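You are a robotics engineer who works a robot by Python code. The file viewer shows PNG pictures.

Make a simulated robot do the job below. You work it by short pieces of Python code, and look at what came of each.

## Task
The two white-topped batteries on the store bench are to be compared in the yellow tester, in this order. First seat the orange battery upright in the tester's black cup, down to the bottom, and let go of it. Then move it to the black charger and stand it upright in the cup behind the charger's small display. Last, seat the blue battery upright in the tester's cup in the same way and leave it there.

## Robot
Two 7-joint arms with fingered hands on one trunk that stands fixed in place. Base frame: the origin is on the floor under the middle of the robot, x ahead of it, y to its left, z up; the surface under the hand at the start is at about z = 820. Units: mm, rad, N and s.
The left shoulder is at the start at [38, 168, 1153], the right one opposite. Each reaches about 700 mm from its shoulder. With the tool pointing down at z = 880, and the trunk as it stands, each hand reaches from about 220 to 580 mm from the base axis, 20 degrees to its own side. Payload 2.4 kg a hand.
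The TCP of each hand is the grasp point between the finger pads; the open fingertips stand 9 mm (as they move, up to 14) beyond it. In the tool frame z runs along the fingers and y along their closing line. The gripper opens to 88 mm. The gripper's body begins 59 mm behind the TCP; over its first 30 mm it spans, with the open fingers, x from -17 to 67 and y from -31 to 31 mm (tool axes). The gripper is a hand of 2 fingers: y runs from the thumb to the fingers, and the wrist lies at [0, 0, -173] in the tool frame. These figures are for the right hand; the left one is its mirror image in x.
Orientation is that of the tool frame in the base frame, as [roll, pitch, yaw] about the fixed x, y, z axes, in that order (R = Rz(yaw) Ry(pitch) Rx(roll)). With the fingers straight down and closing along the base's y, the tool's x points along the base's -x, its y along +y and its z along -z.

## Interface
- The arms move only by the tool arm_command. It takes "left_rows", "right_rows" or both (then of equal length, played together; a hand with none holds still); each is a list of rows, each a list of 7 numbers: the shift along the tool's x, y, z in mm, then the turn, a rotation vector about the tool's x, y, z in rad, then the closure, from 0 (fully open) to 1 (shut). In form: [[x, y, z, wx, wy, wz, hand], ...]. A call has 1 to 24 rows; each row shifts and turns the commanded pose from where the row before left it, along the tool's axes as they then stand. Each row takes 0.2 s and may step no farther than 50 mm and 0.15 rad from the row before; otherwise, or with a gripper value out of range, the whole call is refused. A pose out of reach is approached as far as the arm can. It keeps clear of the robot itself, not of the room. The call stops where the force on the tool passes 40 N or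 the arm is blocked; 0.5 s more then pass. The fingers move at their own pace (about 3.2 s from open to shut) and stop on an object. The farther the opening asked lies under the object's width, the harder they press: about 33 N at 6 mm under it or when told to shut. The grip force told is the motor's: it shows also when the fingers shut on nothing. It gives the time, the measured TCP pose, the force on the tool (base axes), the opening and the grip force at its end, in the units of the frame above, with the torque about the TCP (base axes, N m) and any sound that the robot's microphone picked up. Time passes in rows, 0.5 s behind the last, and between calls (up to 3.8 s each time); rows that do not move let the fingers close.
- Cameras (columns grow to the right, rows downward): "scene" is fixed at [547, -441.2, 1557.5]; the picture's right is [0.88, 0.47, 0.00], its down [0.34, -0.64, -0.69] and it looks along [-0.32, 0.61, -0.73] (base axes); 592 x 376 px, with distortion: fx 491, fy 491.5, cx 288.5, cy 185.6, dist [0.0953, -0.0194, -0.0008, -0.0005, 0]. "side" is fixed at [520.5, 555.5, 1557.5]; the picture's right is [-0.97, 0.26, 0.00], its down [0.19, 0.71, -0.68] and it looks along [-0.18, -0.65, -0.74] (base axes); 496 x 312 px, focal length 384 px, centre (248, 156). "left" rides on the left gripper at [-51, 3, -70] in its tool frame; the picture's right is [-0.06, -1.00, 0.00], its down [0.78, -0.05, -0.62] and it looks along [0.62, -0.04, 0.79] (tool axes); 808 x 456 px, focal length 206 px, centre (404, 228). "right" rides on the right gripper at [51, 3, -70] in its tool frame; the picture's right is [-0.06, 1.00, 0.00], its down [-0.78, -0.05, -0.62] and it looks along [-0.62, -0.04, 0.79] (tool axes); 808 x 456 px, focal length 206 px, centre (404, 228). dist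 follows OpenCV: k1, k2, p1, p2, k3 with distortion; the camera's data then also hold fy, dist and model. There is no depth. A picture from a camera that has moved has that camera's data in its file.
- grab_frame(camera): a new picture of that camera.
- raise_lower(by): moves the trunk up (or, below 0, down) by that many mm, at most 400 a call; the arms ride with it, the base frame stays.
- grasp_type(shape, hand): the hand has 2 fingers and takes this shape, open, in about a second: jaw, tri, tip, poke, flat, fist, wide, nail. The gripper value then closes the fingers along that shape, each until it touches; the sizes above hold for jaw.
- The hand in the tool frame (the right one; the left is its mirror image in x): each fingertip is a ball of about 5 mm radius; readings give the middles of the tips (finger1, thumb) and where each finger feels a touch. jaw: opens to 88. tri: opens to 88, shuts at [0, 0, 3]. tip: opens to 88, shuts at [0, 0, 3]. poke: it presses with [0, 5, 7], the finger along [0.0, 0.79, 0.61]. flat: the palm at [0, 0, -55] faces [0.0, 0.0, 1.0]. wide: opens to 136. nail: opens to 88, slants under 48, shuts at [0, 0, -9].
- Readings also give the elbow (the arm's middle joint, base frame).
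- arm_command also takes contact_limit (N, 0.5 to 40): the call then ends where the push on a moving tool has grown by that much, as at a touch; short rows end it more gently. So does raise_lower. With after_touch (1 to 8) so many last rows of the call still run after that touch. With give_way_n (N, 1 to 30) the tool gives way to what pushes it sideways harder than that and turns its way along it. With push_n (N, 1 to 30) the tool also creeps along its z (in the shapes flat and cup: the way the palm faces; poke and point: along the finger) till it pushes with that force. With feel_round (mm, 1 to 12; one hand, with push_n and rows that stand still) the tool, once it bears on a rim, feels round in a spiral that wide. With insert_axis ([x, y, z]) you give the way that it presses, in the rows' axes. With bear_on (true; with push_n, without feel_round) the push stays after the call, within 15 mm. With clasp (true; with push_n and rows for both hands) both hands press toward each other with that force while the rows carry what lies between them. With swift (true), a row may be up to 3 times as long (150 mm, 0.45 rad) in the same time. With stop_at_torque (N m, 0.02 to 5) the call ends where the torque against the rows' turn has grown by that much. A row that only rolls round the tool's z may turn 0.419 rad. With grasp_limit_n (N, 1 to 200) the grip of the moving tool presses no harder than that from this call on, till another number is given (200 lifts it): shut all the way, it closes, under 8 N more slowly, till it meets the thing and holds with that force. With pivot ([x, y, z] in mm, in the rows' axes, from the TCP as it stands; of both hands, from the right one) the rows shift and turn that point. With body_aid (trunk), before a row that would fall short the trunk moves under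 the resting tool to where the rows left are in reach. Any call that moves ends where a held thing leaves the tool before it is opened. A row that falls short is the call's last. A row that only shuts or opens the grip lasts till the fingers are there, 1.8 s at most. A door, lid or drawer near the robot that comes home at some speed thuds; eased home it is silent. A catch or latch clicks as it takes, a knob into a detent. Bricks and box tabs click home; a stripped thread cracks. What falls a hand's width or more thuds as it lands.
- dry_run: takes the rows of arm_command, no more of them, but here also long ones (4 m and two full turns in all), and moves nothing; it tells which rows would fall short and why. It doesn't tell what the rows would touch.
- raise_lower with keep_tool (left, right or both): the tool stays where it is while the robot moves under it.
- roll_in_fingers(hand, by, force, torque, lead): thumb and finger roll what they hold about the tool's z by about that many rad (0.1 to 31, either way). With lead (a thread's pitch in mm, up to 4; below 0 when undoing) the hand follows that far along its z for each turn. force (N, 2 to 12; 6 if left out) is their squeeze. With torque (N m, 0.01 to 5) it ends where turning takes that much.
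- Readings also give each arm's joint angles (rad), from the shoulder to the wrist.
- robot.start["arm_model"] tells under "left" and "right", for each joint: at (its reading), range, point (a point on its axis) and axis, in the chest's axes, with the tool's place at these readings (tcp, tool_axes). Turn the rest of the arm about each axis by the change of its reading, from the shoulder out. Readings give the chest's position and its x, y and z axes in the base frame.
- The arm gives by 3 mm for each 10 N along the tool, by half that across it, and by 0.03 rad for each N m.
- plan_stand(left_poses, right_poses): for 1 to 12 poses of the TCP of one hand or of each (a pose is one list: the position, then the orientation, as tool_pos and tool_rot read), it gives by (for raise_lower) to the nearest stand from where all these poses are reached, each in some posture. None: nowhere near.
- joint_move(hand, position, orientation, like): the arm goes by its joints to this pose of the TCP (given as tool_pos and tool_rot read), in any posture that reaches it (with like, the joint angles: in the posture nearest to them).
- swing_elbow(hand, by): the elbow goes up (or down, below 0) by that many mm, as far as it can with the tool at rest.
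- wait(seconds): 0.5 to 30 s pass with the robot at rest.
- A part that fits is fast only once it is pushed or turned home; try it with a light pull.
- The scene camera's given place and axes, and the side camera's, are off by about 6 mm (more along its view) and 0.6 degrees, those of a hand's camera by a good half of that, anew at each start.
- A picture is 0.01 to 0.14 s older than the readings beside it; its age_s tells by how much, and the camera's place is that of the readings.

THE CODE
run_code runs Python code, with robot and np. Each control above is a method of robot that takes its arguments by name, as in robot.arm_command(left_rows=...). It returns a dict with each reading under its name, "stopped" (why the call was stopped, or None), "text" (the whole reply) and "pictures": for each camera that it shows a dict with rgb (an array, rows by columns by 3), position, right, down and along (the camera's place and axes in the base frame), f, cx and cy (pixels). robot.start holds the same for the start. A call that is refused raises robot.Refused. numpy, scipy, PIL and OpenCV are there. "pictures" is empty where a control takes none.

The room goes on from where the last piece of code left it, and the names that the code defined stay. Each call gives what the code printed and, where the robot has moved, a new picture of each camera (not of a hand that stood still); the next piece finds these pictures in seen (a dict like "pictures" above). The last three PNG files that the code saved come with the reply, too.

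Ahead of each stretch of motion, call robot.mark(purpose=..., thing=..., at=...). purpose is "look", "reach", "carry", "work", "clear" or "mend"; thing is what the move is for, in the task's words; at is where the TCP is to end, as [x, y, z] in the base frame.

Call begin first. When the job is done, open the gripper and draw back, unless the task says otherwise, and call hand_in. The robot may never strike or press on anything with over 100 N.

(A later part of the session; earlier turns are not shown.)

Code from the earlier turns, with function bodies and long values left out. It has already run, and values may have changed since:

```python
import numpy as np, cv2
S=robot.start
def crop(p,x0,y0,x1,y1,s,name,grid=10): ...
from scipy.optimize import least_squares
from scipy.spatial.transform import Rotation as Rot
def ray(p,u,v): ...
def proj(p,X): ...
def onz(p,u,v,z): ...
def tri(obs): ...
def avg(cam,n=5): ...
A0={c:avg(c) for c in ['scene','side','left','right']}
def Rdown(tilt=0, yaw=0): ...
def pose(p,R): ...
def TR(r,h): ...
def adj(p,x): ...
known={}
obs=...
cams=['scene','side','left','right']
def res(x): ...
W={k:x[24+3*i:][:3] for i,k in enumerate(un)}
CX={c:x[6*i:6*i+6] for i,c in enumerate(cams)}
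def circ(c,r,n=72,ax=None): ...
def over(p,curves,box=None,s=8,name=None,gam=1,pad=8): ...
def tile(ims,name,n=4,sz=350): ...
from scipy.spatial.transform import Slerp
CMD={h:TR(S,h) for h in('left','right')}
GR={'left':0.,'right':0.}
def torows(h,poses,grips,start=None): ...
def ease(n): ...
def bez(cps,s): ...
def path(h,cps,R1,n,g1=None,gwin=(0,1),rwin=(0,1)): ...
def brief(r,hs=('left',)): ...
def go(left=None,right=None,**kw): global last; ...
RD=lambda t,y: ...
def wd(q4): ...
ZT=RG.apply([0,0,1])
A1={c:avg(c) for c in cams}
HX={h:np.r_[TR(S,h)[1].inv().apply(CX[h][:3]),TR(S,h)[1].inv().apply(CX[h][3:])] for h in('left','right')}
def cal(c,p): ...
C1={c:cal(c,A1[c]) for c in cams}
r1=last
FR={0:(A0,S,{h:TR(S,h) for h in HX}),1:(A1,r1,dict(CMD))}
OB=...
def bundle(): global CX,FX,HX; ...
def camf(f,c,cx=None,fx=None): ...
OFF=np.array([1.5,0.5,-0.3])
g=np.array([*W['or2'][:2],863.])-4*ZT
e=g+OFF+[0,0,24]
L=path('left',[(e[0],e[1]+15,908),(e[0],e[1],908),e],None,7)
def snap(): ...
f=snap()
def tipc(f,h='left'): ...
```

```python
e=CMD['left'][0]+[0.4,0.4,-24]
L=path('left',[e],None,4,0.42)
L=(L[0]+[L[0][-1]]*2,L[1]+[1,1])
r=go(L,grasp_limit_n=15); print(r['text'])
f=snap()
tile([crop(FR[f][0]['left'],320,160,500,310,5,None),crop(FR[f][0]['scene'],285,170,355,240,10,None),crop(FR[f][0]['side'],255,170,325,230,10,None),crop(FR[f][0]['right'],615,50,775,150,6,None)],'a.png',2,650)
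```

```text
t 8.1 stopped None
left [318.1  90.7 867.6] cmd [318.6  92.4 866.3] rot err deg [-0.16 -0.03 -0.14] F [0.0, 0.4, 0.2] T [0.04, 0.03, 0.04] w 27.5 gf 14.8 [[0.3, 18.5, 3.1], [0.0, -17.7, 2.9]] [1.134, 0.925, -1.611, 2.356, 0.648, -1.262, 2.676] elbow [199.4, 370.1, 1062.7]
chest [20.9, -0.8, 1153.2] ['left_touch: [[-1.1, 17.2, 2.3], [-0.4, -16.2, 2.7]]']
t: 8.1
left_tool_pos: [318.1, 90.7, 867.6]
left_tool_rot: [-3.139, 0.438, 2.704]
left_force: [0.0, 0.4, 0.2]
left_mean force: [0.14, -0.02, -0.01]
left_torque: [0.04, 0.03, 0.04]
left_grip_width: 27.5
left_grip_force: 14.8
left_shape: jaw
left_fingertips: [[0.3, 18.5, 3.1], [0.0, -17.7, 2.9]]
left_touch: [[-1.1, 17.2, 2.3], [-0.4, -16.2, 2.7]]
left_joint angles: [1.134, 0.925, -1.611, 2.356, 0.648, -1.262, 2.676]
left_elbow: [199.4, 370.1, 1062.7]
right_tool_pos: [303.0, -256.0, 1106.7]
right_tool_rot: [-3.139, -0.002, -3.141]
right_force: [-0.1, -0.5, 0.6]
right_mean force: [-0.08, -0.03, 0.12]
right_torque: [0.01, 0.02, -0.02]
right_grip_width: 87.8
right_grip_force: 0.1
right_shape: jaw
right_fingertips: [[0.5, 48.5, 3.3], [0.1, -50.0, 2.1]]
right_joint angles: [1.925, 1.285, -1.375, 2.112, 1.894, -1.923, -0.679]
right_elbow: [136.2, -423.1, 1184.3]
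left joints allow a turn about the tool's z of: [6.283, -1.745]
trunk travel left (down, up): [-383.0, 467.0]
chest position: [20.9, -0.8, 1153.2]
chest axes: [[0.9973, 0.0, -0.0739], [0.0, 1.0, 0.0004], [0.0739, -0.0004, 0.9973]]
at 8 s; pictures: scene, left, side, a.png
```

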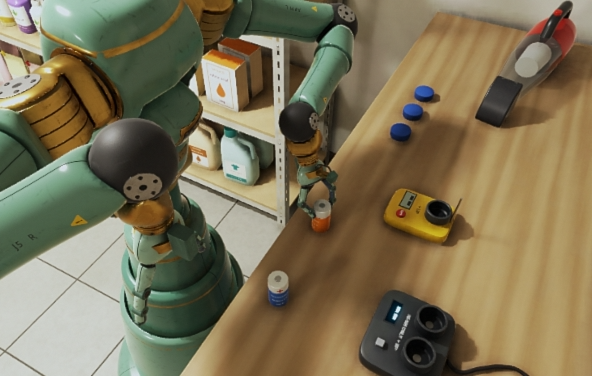

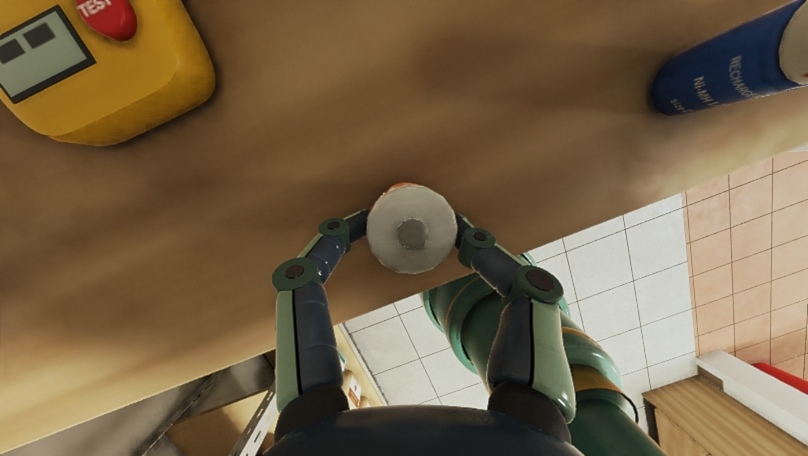

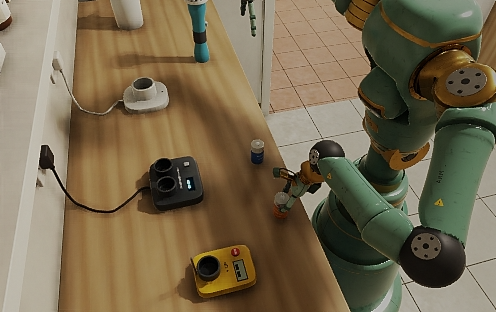

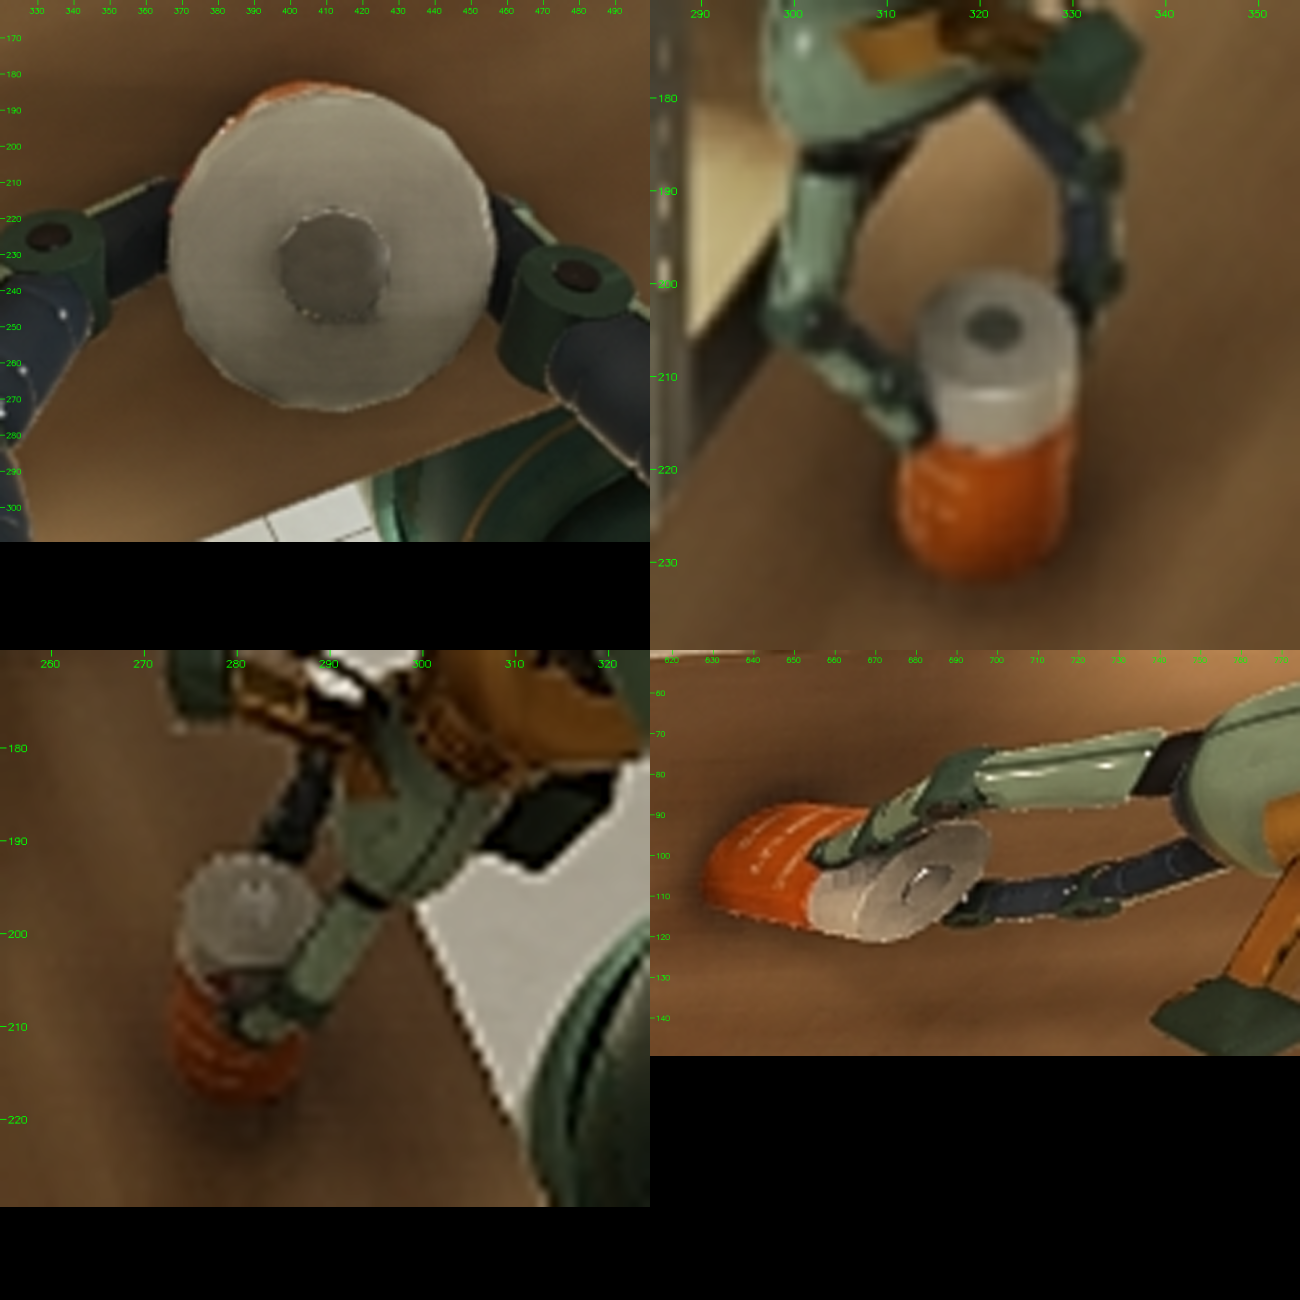

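```python
fg=f
HOLD=CMD['left'][0]-np.array([319.5,91.3,820.5])
te=W['te'].copy()
robot.mark(purpose='carry',thing='orange battery to the tester cup',at=(te+HOLD-[0,0,20]).round().tolist())
p0=CMD['left'][0]; e=te+HOLD+[-42,-22,20]
L=path('left',[p0+[0,0,62],p0+[15,8,66],e],None,12)
print([(p[0]-HOLD).round().tolist() for p in L[0]])
r=go(L); f=snap()
b=CMD['left'][0]-HOLD
tile([over(camf(f,c),[circ(b,16.2,36),circ(b+[0,0,59.3],16.2,36),circ(te,18.7,36)]) for c in cams],'a.png',2,650)
```

```text
[[320.0, 91.0, 825.0], [320.0, 92.0, 836.0], [322.0, 93.0, 853.0], [333.0, 99.0, 870.0], [351.0, 111.0, 879.0], [373.0, 124.0, 883.0], [395.0, 137.0, 884.0], [415.0, 150.0, 884.0], [433.0, 162.0, 884.0], [448.0, 171.0, 883.0], [457.0, 177.0, 883.0], [461.0, 179.0, 883.0]]
t 11.0 stopped None
left [459.5 180.  929.1] cmd [460.  179.8 928.9] rot err deg [-0.16 -0.03 -0.14] F [0.0, 0.5, -2.2] T [-0.05, 0.03, 0.03] w 27.4 gf 15.0 [[0.3, 18.5, 3.1], [0.0, -17.7, 2.9]] [1.372, 0.988, -1.461, 1.829, 1.213, -1.094, 2.025] elbow [207.9, 378.6, 1111.3]
chest [21.1, 0.5, 1154.3] ['left_touch: [[-0.4, 17.0, 2.7], [0.2, -15.6, 3.6]]']
at 11 s; pictures: scene, left, side, a.png
```

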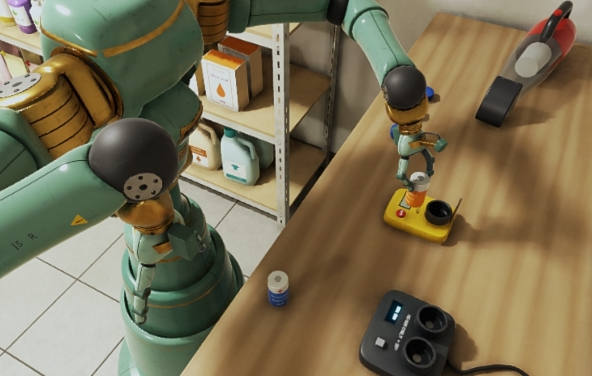

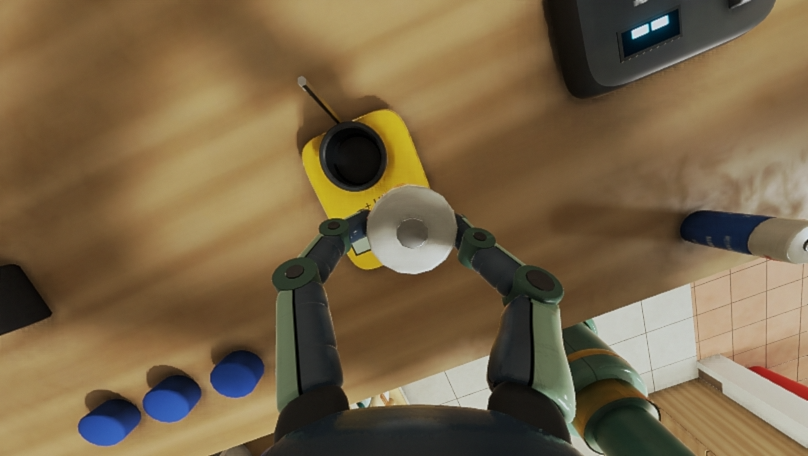

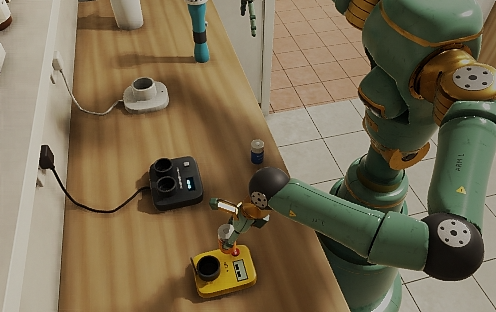

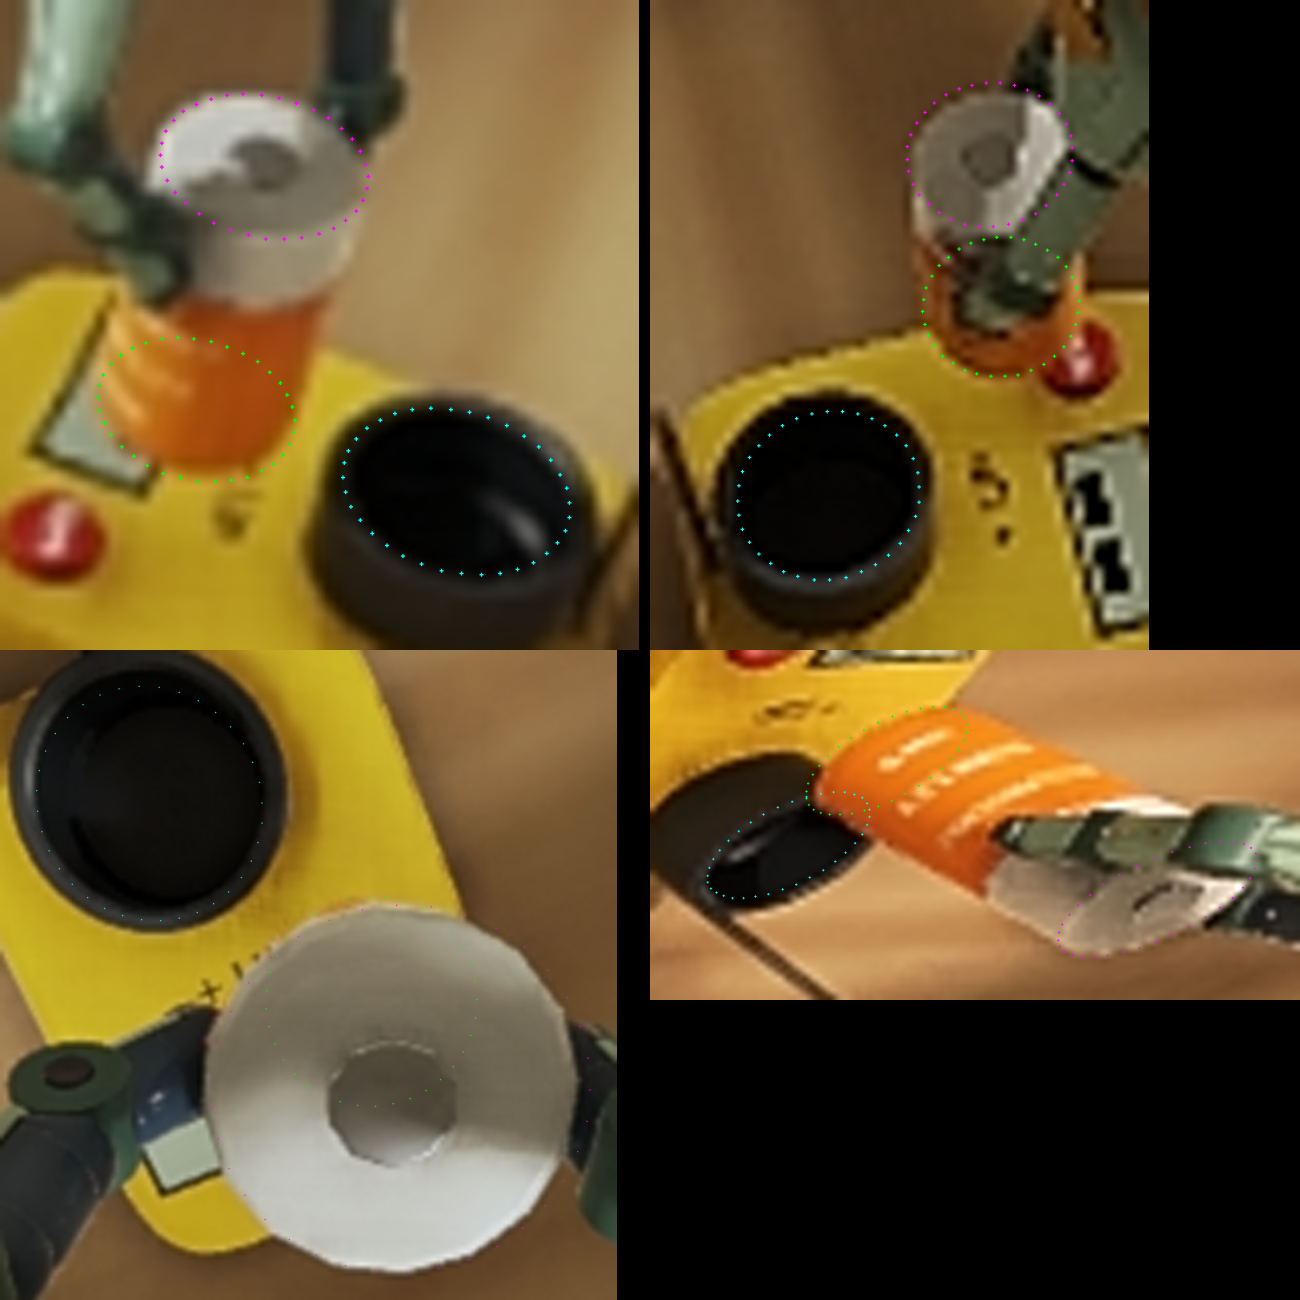

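```python
from scipy.ndimage import map_coordinates, gaussian_filter
def fitc(p,c,r,free='xyr',sign=0,win=2.5,gam=.5,mask=None,it=4):
    im=gaussian_filter((p['rgb']/255.)**gam,(.6,.6,0)); c=np.array(c,float)
    a=np.linspace(0,2*np.pi,90,endpoint=False)
    if mask is not None: a=a[mask(np.degrees(a))]
    D=np.stack([np.cos(a),np.sin(a),0*a],1)
    for _ in range(it):
        t=np.linspace(-win,win,41);E=[]
        for d in D:
            uv=proj(p,c+np.outer(r+t,d)); v=np.stack([map_coordinates(im[...,k],[uv[:,1],uv[:,0]],order=1) for k in range(3)],1)
            gv=np.gradient(v,axis=0); gq=gaussian_filter(np.linalg.norm(gv,axis=1) if sign==0 else sign*gv.sum(1),2)
            E.append(uv[np.argmax(gq)])
        rays=[ray(p,*e) for e in E];o=rays[0][0];dd=np.array([q[1] for q in rays])
        def rs(x):
            z=x[2] if 'z' in free else c[2]; rr=x[2] if 'r' in free else r
            Q=o+dd*((z-o[2])/dd[:,2])[:,None]; return np.linalg.norm(Q[:,:2]-x[:2],axis=1)-rr
        s=least_squares(rs,[c[0],c[1],c[2] if 'z' in free else r],loss='cauchy',f_scale=.25)
        c[:2]=s.x[:2]
        if 'z' in free:c[2]=s.x[2]
        elif 'r' in free:r=s.x[2]
        win=max(1.2,win*.7)
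    return c.round(2),round(r,2),round(float(np.median(abs(s.fun))),2)
cl=camf(f,'left')
ci=fitc(cl,te+[1,0,0],18.7,sign=1,win=1.8);co=fitc(cl,te+[1,0,0],21.8,sign=1,win=1.5);bt=fitc(cl,b+[0,0,59.3],16.2,'xyz');nb=fitc(cl,bt[0]+[0,0,1.5],5.5,'xyr',win=1.5)
print(ci,co,bt,nb,b,sep='\n')
print('at grasp',fitc(camf(fg,'left'),[319.5,91.3,879.8],16.2,'xyz'),'before',fitc(camf(2,'left'),[318.5,91,879.8],16.2,'xyz'))
over(cl,[circ(ci[0],ci[1]),circ(co[0],co[1]),circ(bt[0],bt[1]),circ(ci[0]-[0,0,18],ci[1])],None,7,'a.png',.5)
```

```text
(array([504.89, 199.89, 863.06]), np.float64(18.95), 0.06)
(array([505.04, 199.99, 863.06]), np.float64(22.97), 0.07)
(array([461.34, 179.62, 942.01]), 16.2, 0.13)
(array([460.83, 179.78, 943.51]), np.float64(5.3), 0.12)
[460.87267048 178.74124461 883.06419004]
at grasp (array([319.21,  91.91, 879.65]), 16.2, 0.12) before (array([318.87,  91.15, 879.5 ]), 16.2, 0.1)
at 11 s; pictures: a.png
```

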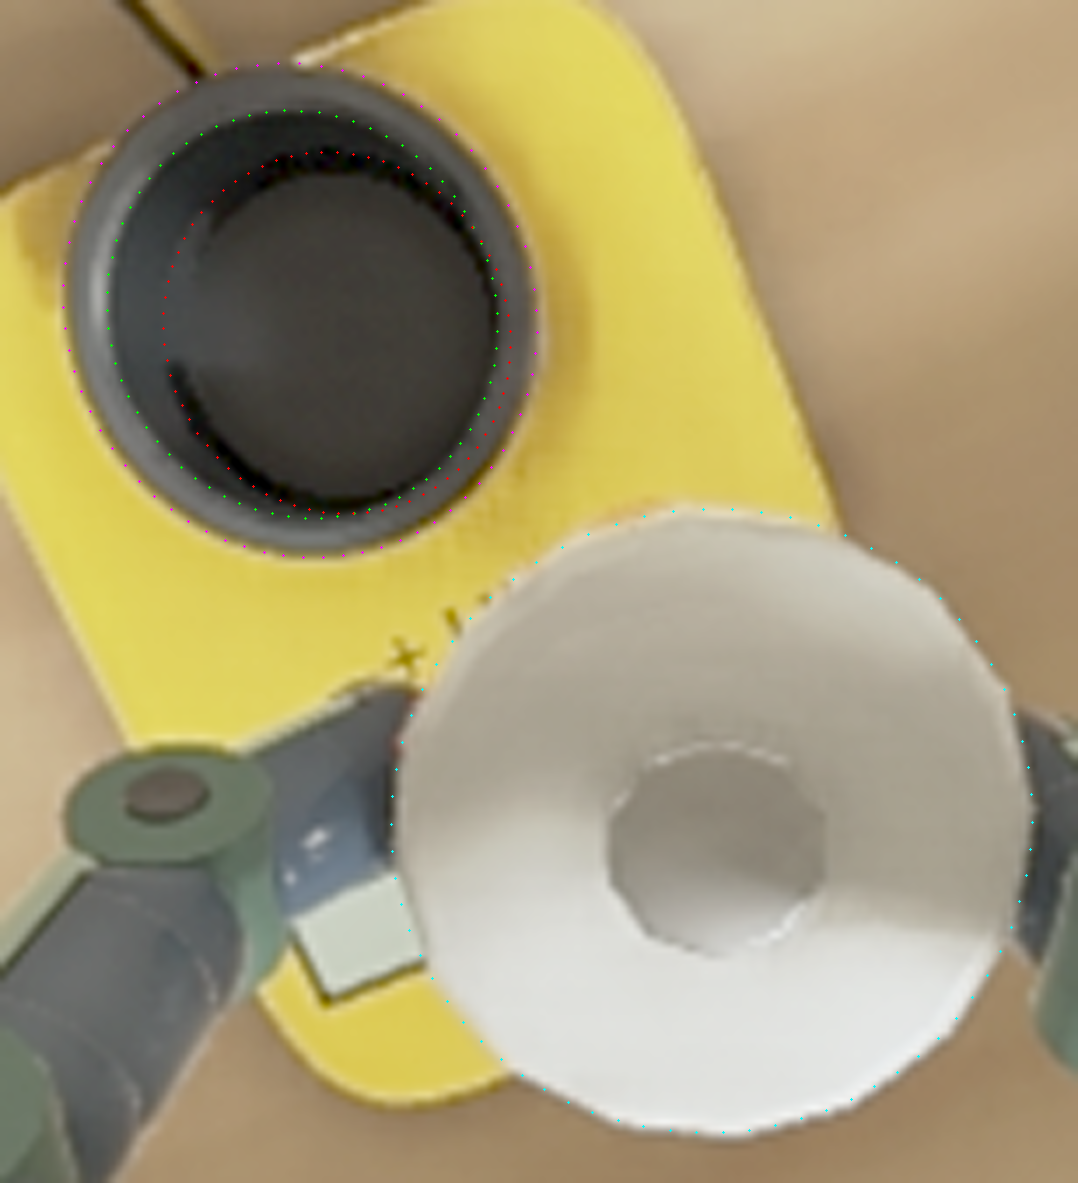

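```python
p0=CMD['left'][0]; e=p0+[43.7,21,-14]
r=go(path('left',[p0+[40,19,0],p0+[43.7,21,0],e],None,5))
f=snap()
b=CMD['left'][0]-HOLD
tile([over(camf(f,c),[circ(b,16.2,36),circ(b+[0,0,59.3],16.2,36),circ(te,18.9,36)],gam=.7) for c in cams],'a.png',2,650)
```

```text
t 12.6 stopped None
left [503.2 201.4 915.2] cmd [503.7 200.8 914.9] rot err deg [-0.16 -0.03 -0.14] F [0.7, -0.3, -1.3] T [0.0, 0.02, 0.03] w 27.4 gf 15.1 [[0.3, 18.5, 3.1], [0.0, -17.7, 2.9]] [1.354, 0.899, -1.44, 1.559, 1.288, -1.045, 1.822] elbow [222.0, 362.5, 1102.3]
chest [21.3, 0.5, 1154.3] ['left_touch: [[0.7, 17.0, 3.5], [-0.2, -15.6, 2.9]]']
at 13 s; pictures: scene, left, side, a.png
```

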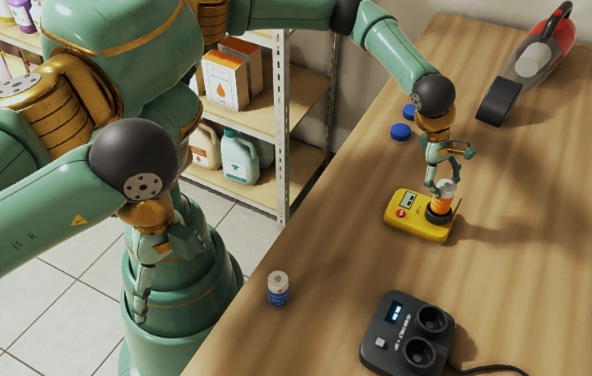

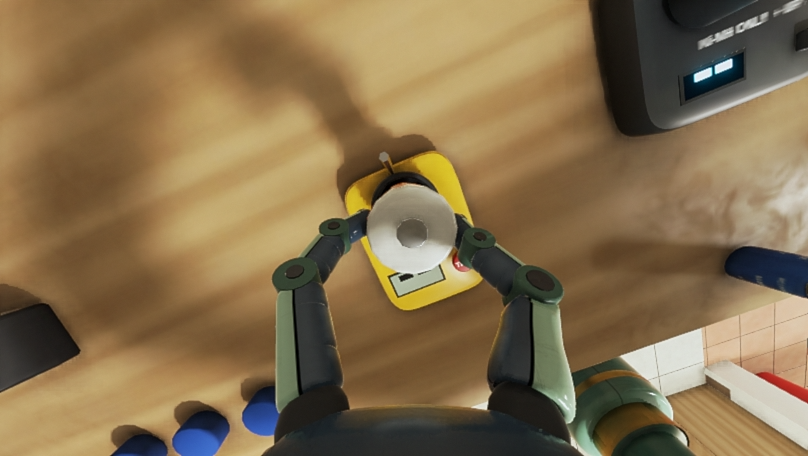

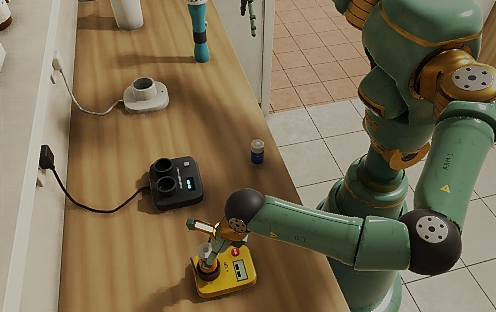

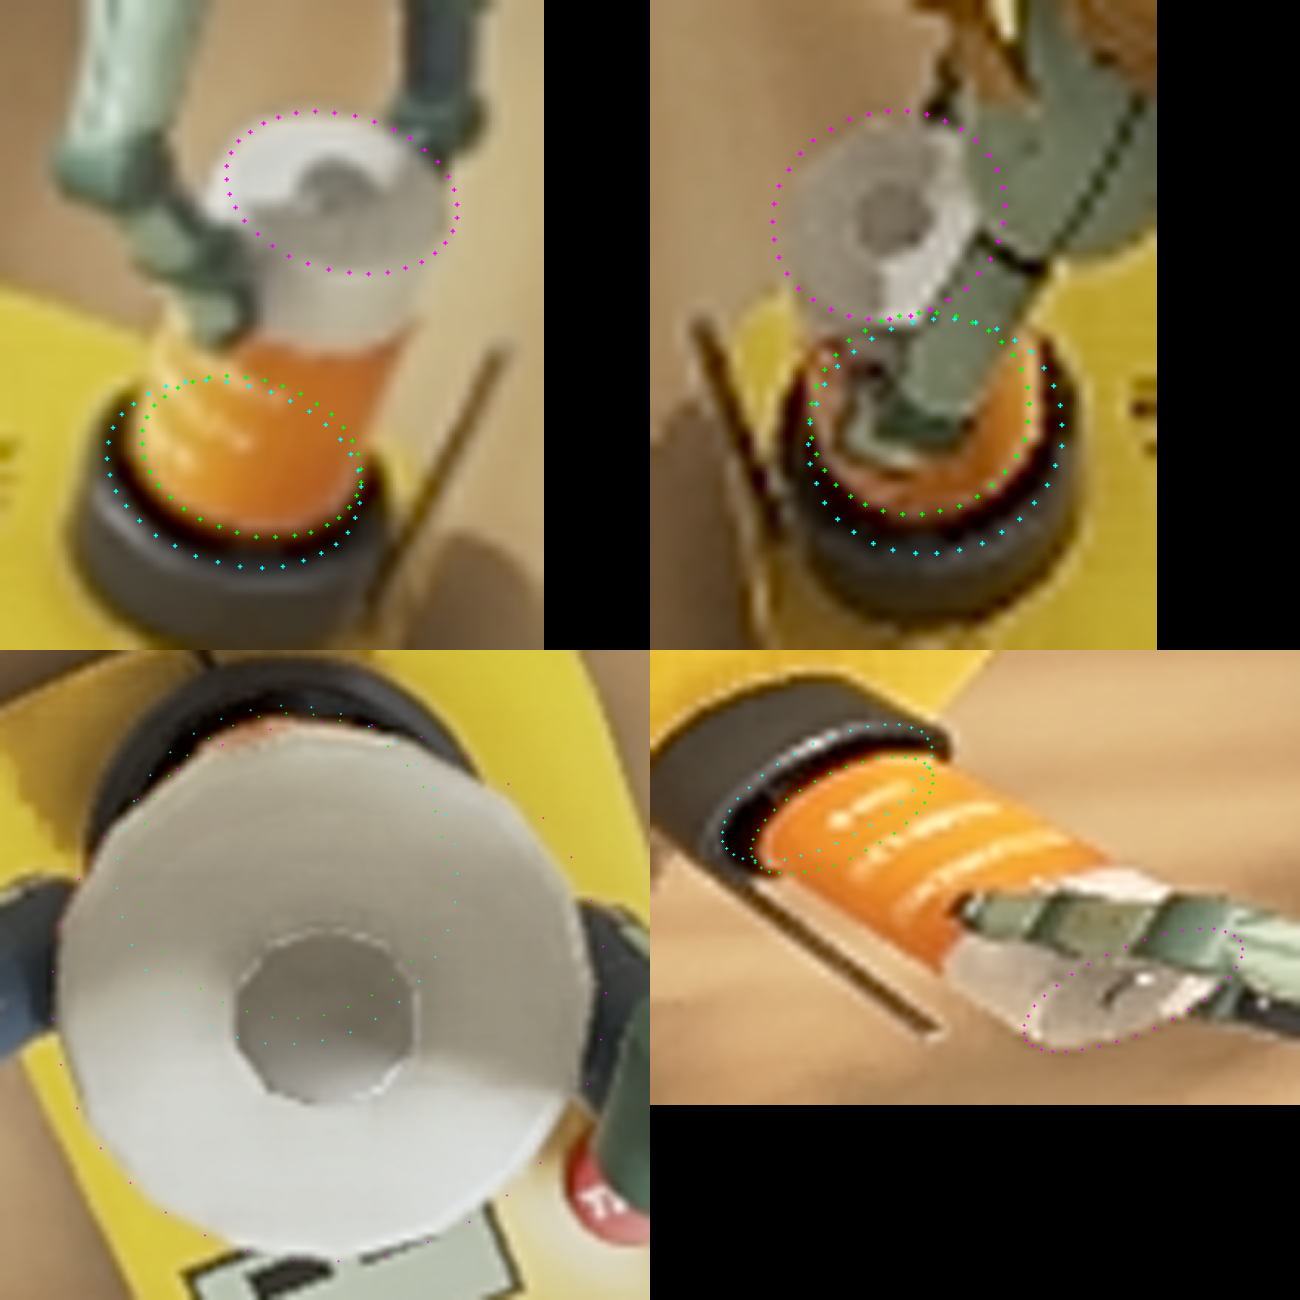

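```python
def lower(steps,lim=4):
    p0,R=CMD['left']; ps=[(p0-[0,0,d],R) for d in np.cumsum(steps)]
    r=go((ps,[GR['left']]*len(ps)),contact_limit=lim)
    if r['stopped']: CMD['left']=(np.array([p0[0],p0[1],r['left_tool_pos'][2]]),R)
    print('went down',p0[2]-r['left_tool_pos'][2]); return r
r=lower([4,5,5,4,2,2,2,2,2,2])
f=snap()
b=CMD['left'][0]-HOLD; print(b)
tile([over(camf(f,c),[circ(b,16.2,36),circ(b+[0,0,59.3],16.2,36),circ(te,18.9,36)],gam=.7,pad=14) for c in cams],'a.png',2,650)
```

```text
t 15.1 stopped stopped in row 10 (left hand): the force on the tool changed by as much as was asked; the commanded pose now lies on the row's line, as far along as the tool got
left [503.4 199.6 890.2] cmd [503.4 199.6 890.2] rot err deg [0. 0. 0.] F [0.3, -0.6, 1.1] T [0.05, -0.02, 0.02] w 27.5 gf 15.1 [[0.3, 18.5, 3.1], [0.0, -17.7, 2.9]] [1.302, 0.88, -1.445, 1.524, 1.257, -0.993, 1.817] elbow [222.3, 359.1, 1093.5]
chest [21.0, 0.4, 1154.3] ['left_touch: [[-0.1, 17.1, 3.3], [0.4, -16.4, 2.4]]', "stopped in row 10 (left hand): the force on the tool changed by as much as was asked; the commanded pose now lies on the row's line, as far along as the tool got"]
went down 24.68942118999837
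[504.57267048 199.74124461 844.37476885]
at 15 s; pictures: scene, left, side, a.png
```

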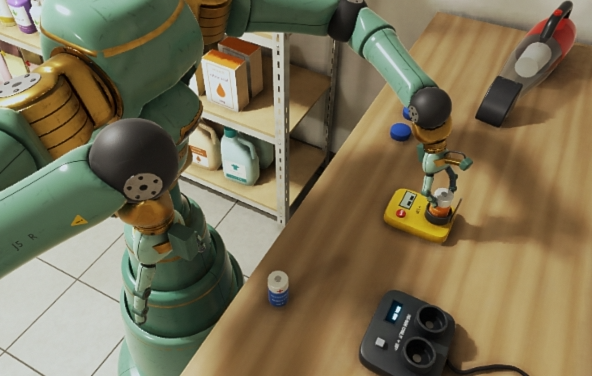

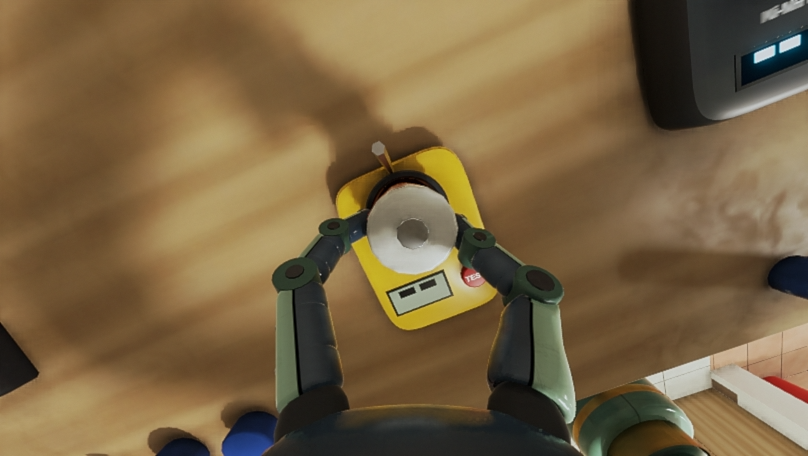

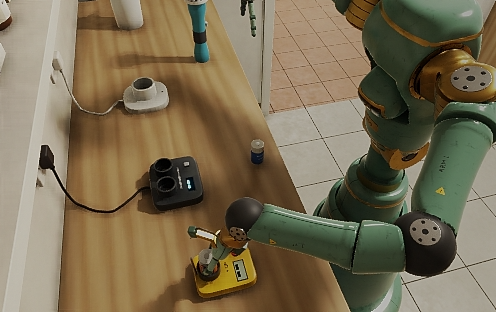

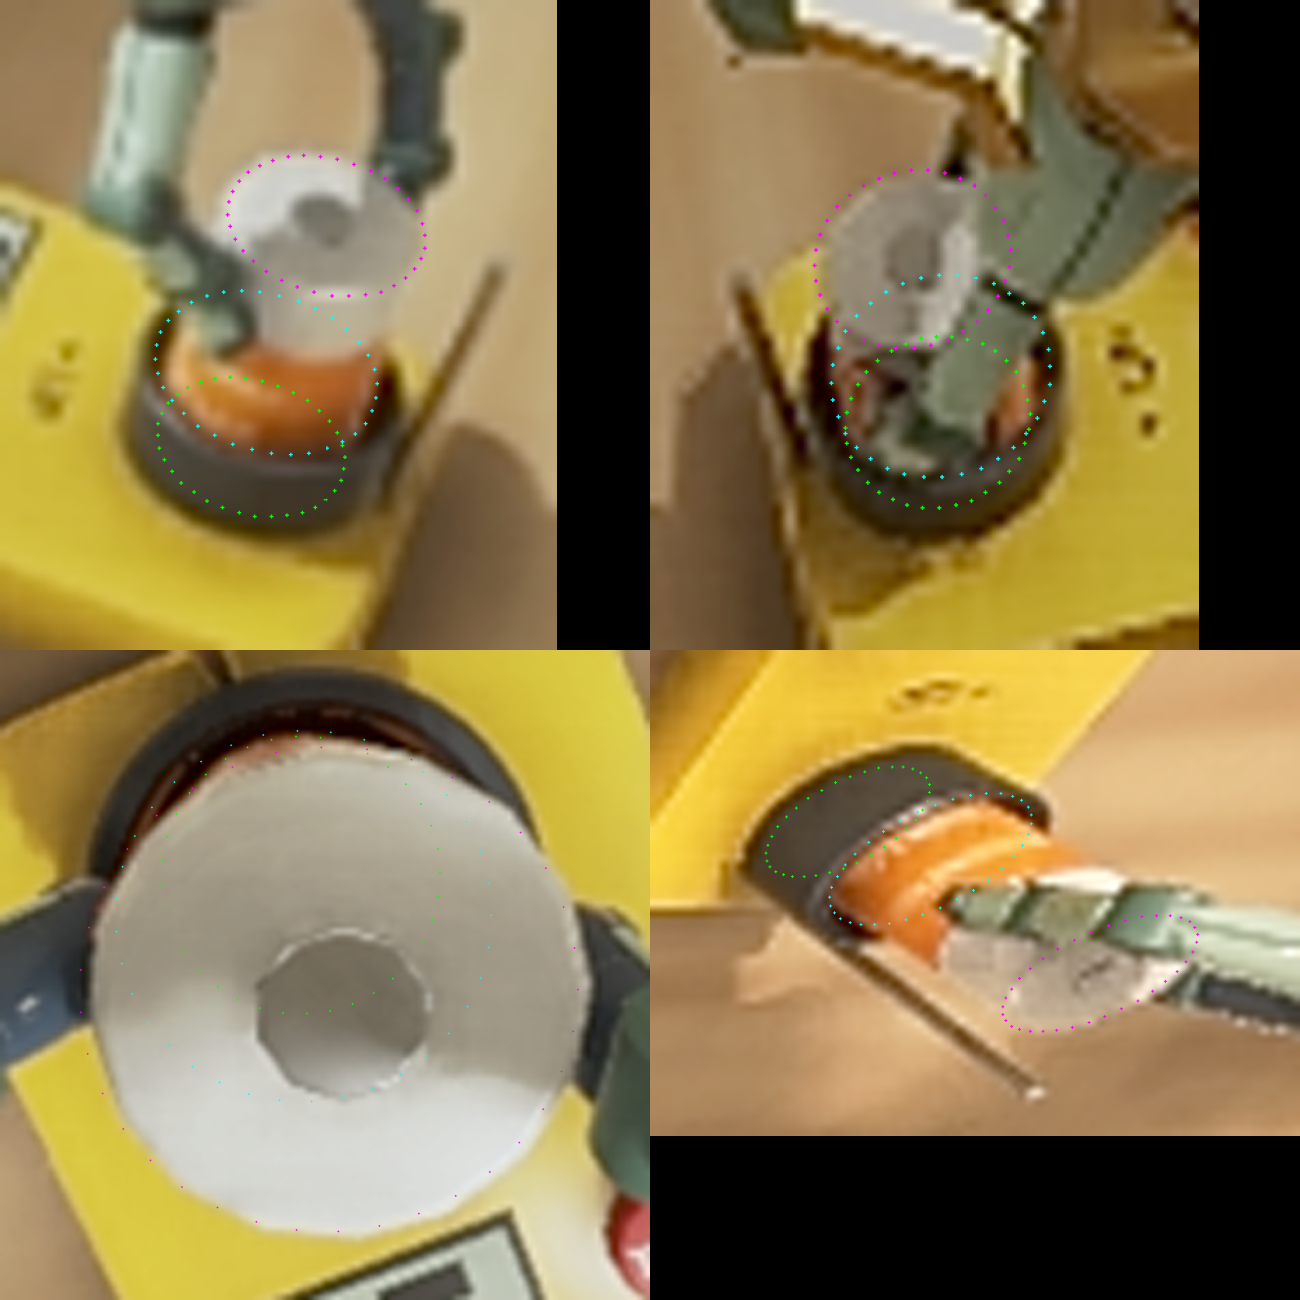

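```python
SEAT_TE=CMD['left'][0].copy()
robot.mark(purpose='clear',thing='orange battery in the tester cup',at=SEAT_TE.round().tolist())
r=go(([CMD['left']]*9,[0.28]*9)); print(r.get('left_touch'),r.get('left_mean force'))
f=snap(); cl=camf(f,'left')
bt=fitc(cl,b+[0,0,59.3],16.2,'xyz'); print(bt,np.mean(tipc(f),0))
tile([over(camf(f,c),[circ(bt[0]-[0,0,59.3],16.2,36),circ(bt[0],16.2,36)],gam=.7,pad=22) for c in cams],'a.png',2,650)
```

```text
t 17.9 stopped None
left [503.4 199.6 889.8] cmd [503.7 200.8 890.2] rot err deg [-0.16 -0.03 -0.14] F [0.8, 0.3, -0.2] T [0.02, -0.01, -0.02] w 60.6 gf 0.1 [[0.1, 37.4, 3.0], [0.2, -36.5, 2.1]] [1.302, 0.88, -1.445, 1.524, 1.258, -0.993, 1.817] elbow [222.3, 359.1, 1093.5]
chest [21.1, 0.4, 1154.3] []
None [-0.09, 0.01, 0.35]
(array([504.35, 199.11, 904.48]), 16.2, 0.13) [503.95855533 199.55331675 889.52112008]
at 18 s; pictures: scene, left, side, a.png
```

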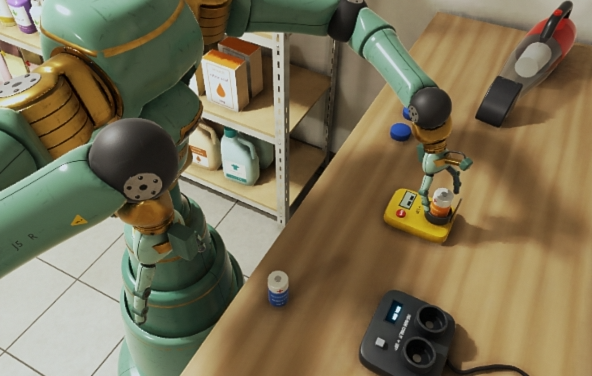

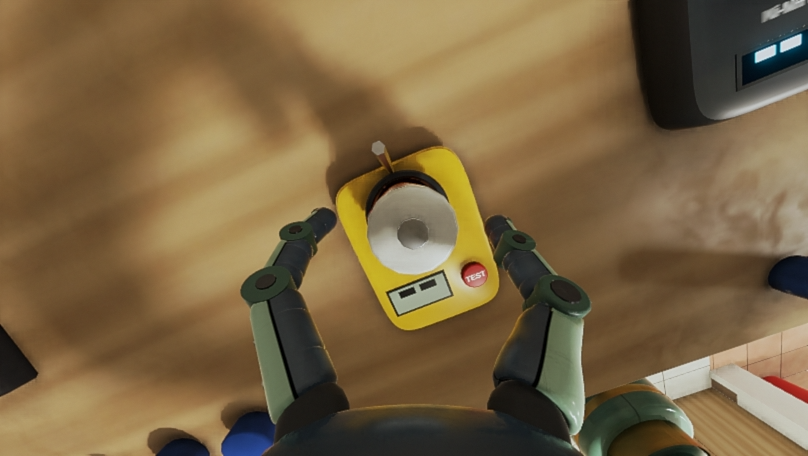

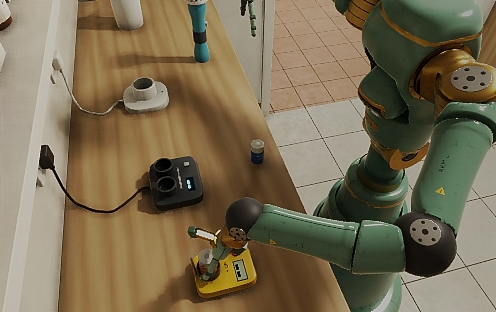

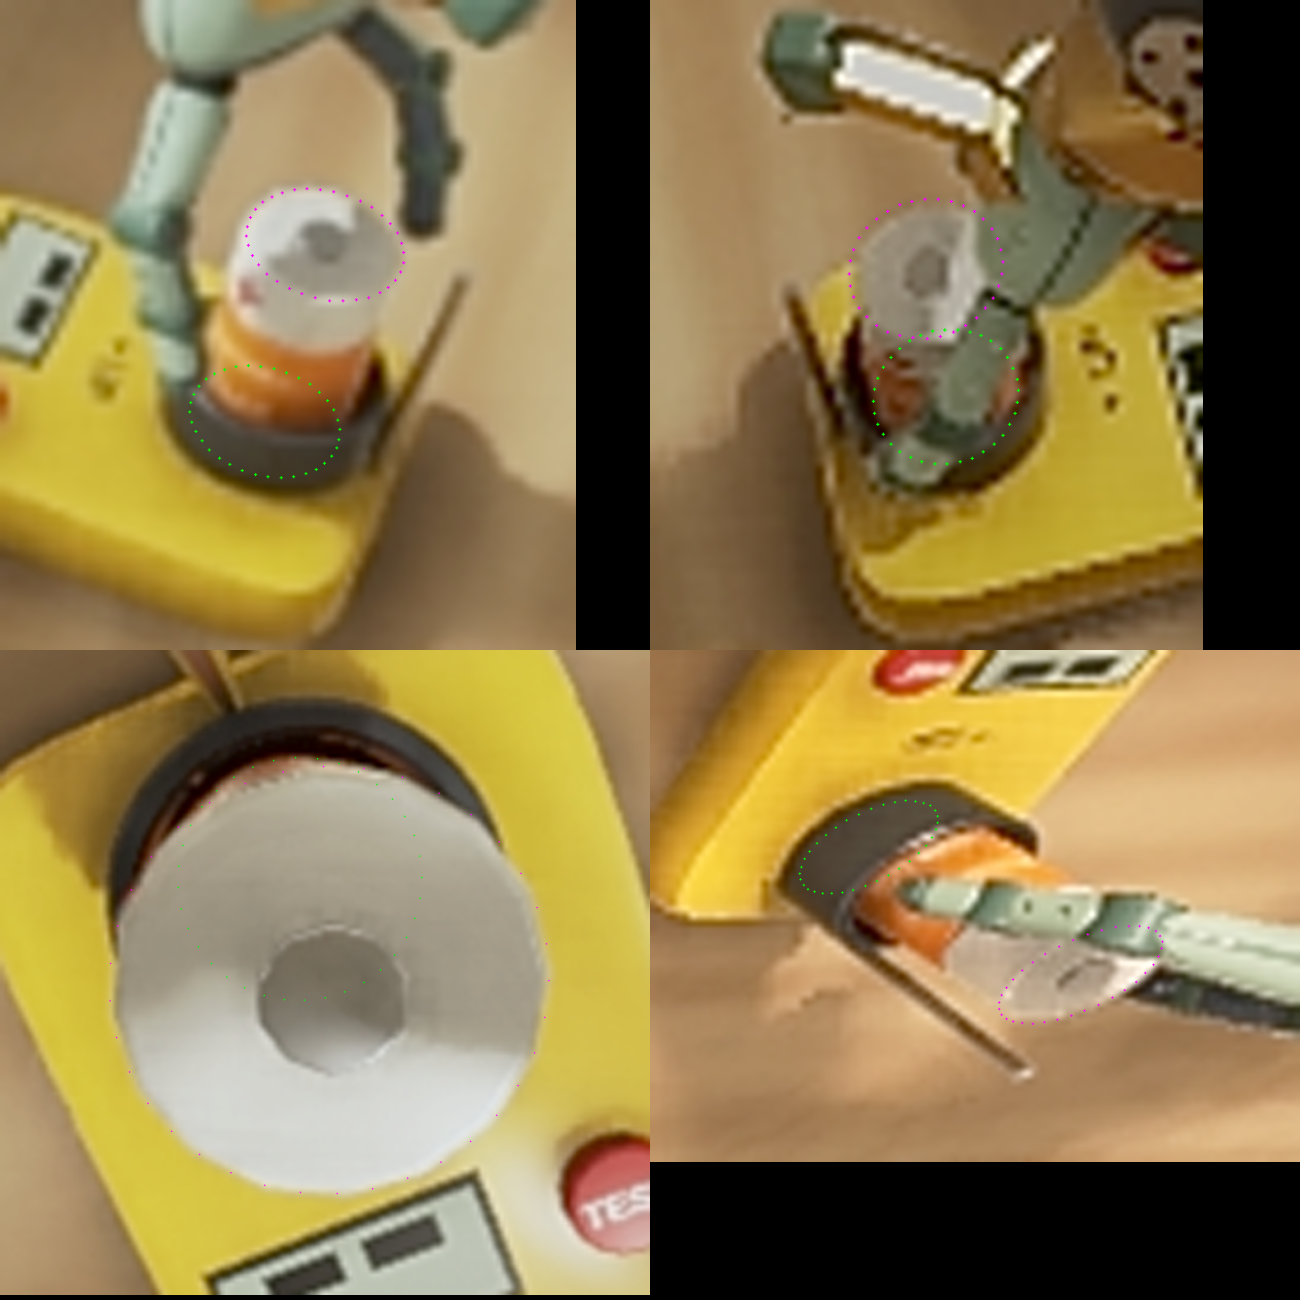

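```python
robot.mark(purpose='reach',thing='orange battery',at=SEAT_TE.round().tolist())
r=go(([CMD['left']]*2,[1,1]),grasp_limit_n=15)
assert 25<r['left_grip_width']<33 and len(r['left_touch'])==2
ch=W['ch'].copy()
robot.mark(purpose='carry',thing="orange battery to the charger's cup behind the display",at=(ch+HOLD-[0,0,19]).round().tolist())
p0=CMD['left'][0].copy(); e=ch+HOLD+[-12,50,20]
def spline(h,pts,n,g1=None,gwin=(0,1),R1=None):
    # polyline with rounded corners, eased timing
    p0,R0=CMD[h]; P_=[p0]+[np.array(p[0],float) for p in pts]; rad=[0]+[p[1] for p in pts]; D=[P_[0]]
    for i in range(1,len(P_)-1):
        u=P_[i-1]-P_[i];v=P_[i+1]-P_[i];a=P_[i]+u/np.linalg.norm(u)*rad[i][0];c=P_[i]+v/np.linalg.norm(v)*rad[i][1]
        D+=[bez([a,P_[i],c],s) for s in np.linspace(0,1,30)]
    D=np.array(D+[P_[-1]]); dl=np.diff(D,axis=0)*[1,1,1.6]
    Lc=np.r_[0,np.cumsum(np.linalg.norm(dl,axis=1)+1e-9)];Lc/=Lc[-1]; g0=GR[h]; g1=g0 if g1 is None else g1
    sl=Slerp([0,1],Rot.concatenate([R0,R0 if R1 is None else R1]))
    return [(np.array([np.interp(s,Lc,D[:,i]) for i in range(3)]),sl(min(s,1))) for s in ease(n)],[g0+(g1-g0)*float(np.clip((s-gwin[0])/(gwin[1]-gwin[0]),0,1)) for s in np.arange(1,n+1)/n]
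L=spline('left',[(p0+[0,0,46],(18,30)),(e,0)],13)
print([(p[0]-HOLD).round().tolist() for p in L[0]])
r=go(L); f=snap(); cl=camf(f,'left')
b=CMD['left'][0]-HOLD
tile([over(camf(f,c),[circ(b,16.2,36),circ(b+[0,0,59.3],16.2,36),circ(ch,18.9,36)],gam=.7) for c in cams],'a.png',2,650)
ci=fitc(cl,ch+[1.5,-.5,0],18.9,sign=1,win=2.2);bt=fitc(cl,b+[0,0,59.3],16.2,'xyz');print(ci,bt,b)
over(cl,[circ(ci[0],ci[1]),circ(ci[0],23),circ(bt[0],bt[1]),circ(ci[0]-[0,0,18],5,20)],None,7,'b.png',.5)
```

```text
t 20.1 stopped None
left [505.  201.3 890.9] cmd [503.7 200.8 890.2] rot err deg [-0.16 -0.03 -0.14] F [1.8, -0.6, -0.1] T [0.02, -0.01, 0.03] w 28.0 gf 14.9 [[-0.1, 17.9, 3.1], [0.0, -20.1, 2.7]] [1.3, 0.88, -1.445, 1.524, 1.258, -0.993, 1.817] elbow [222.3, 359.1, 1093.5]
chest [21.3, 0.5, 1154.3] ['left_touch: [[-0.7, 15.0, 2.4], [0.9, -17.1, 2.9]]']
[[505.0, 200.0, 847.0], [505.0, 200.0, 854.0], [505.0, 200.0, 864.0], [505.0, 199.0, 878.0], [509.0, 184.0, 889.0], [515.0, 158.0, 890.0], [522.0, 132.0, 889.0], [528.0, 106.0, 889.0], [534.0, 82.0, 889.0], [539.0, 61.0, 888.0], [543.0, 44.0, 888.0], [546.0, 33.0, 888.0], [547.0, 30.0, 888.0]]
t 23.4 stopped None
left [545.   30.4 935.8] cmd [546.2  30.7 933.6] rot err deg [-0.16 -0.03 -0.19] F [-0.8, -0.7, -1.2] T [-0.01, 0.02, 0.05] w 28.0 gf 15.1 [[-0.1, 17.9, 3.1], [0.0, -20.1, 2.7]] [1.429, 0.358, -1.44, 1.25, 1.168, -1.164, 2.054] elbow [294.9, 237.0, 1102.1]
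chest [22.3, -1.0, 1154.4] ['left_touch: [[0.9, 14.9, 2.9], [0.3, -17.0, 2.1]]']
(array([559.86, -19.67, 867.73]), np.float64(18.98), 0.11) (array([546.24,  28.73, 947.65]), 16.2, 0.13) [547.00875599  29.60291153 887.73301059]
at 23 s; pictures: scene, left, side, a.png, b.png
```

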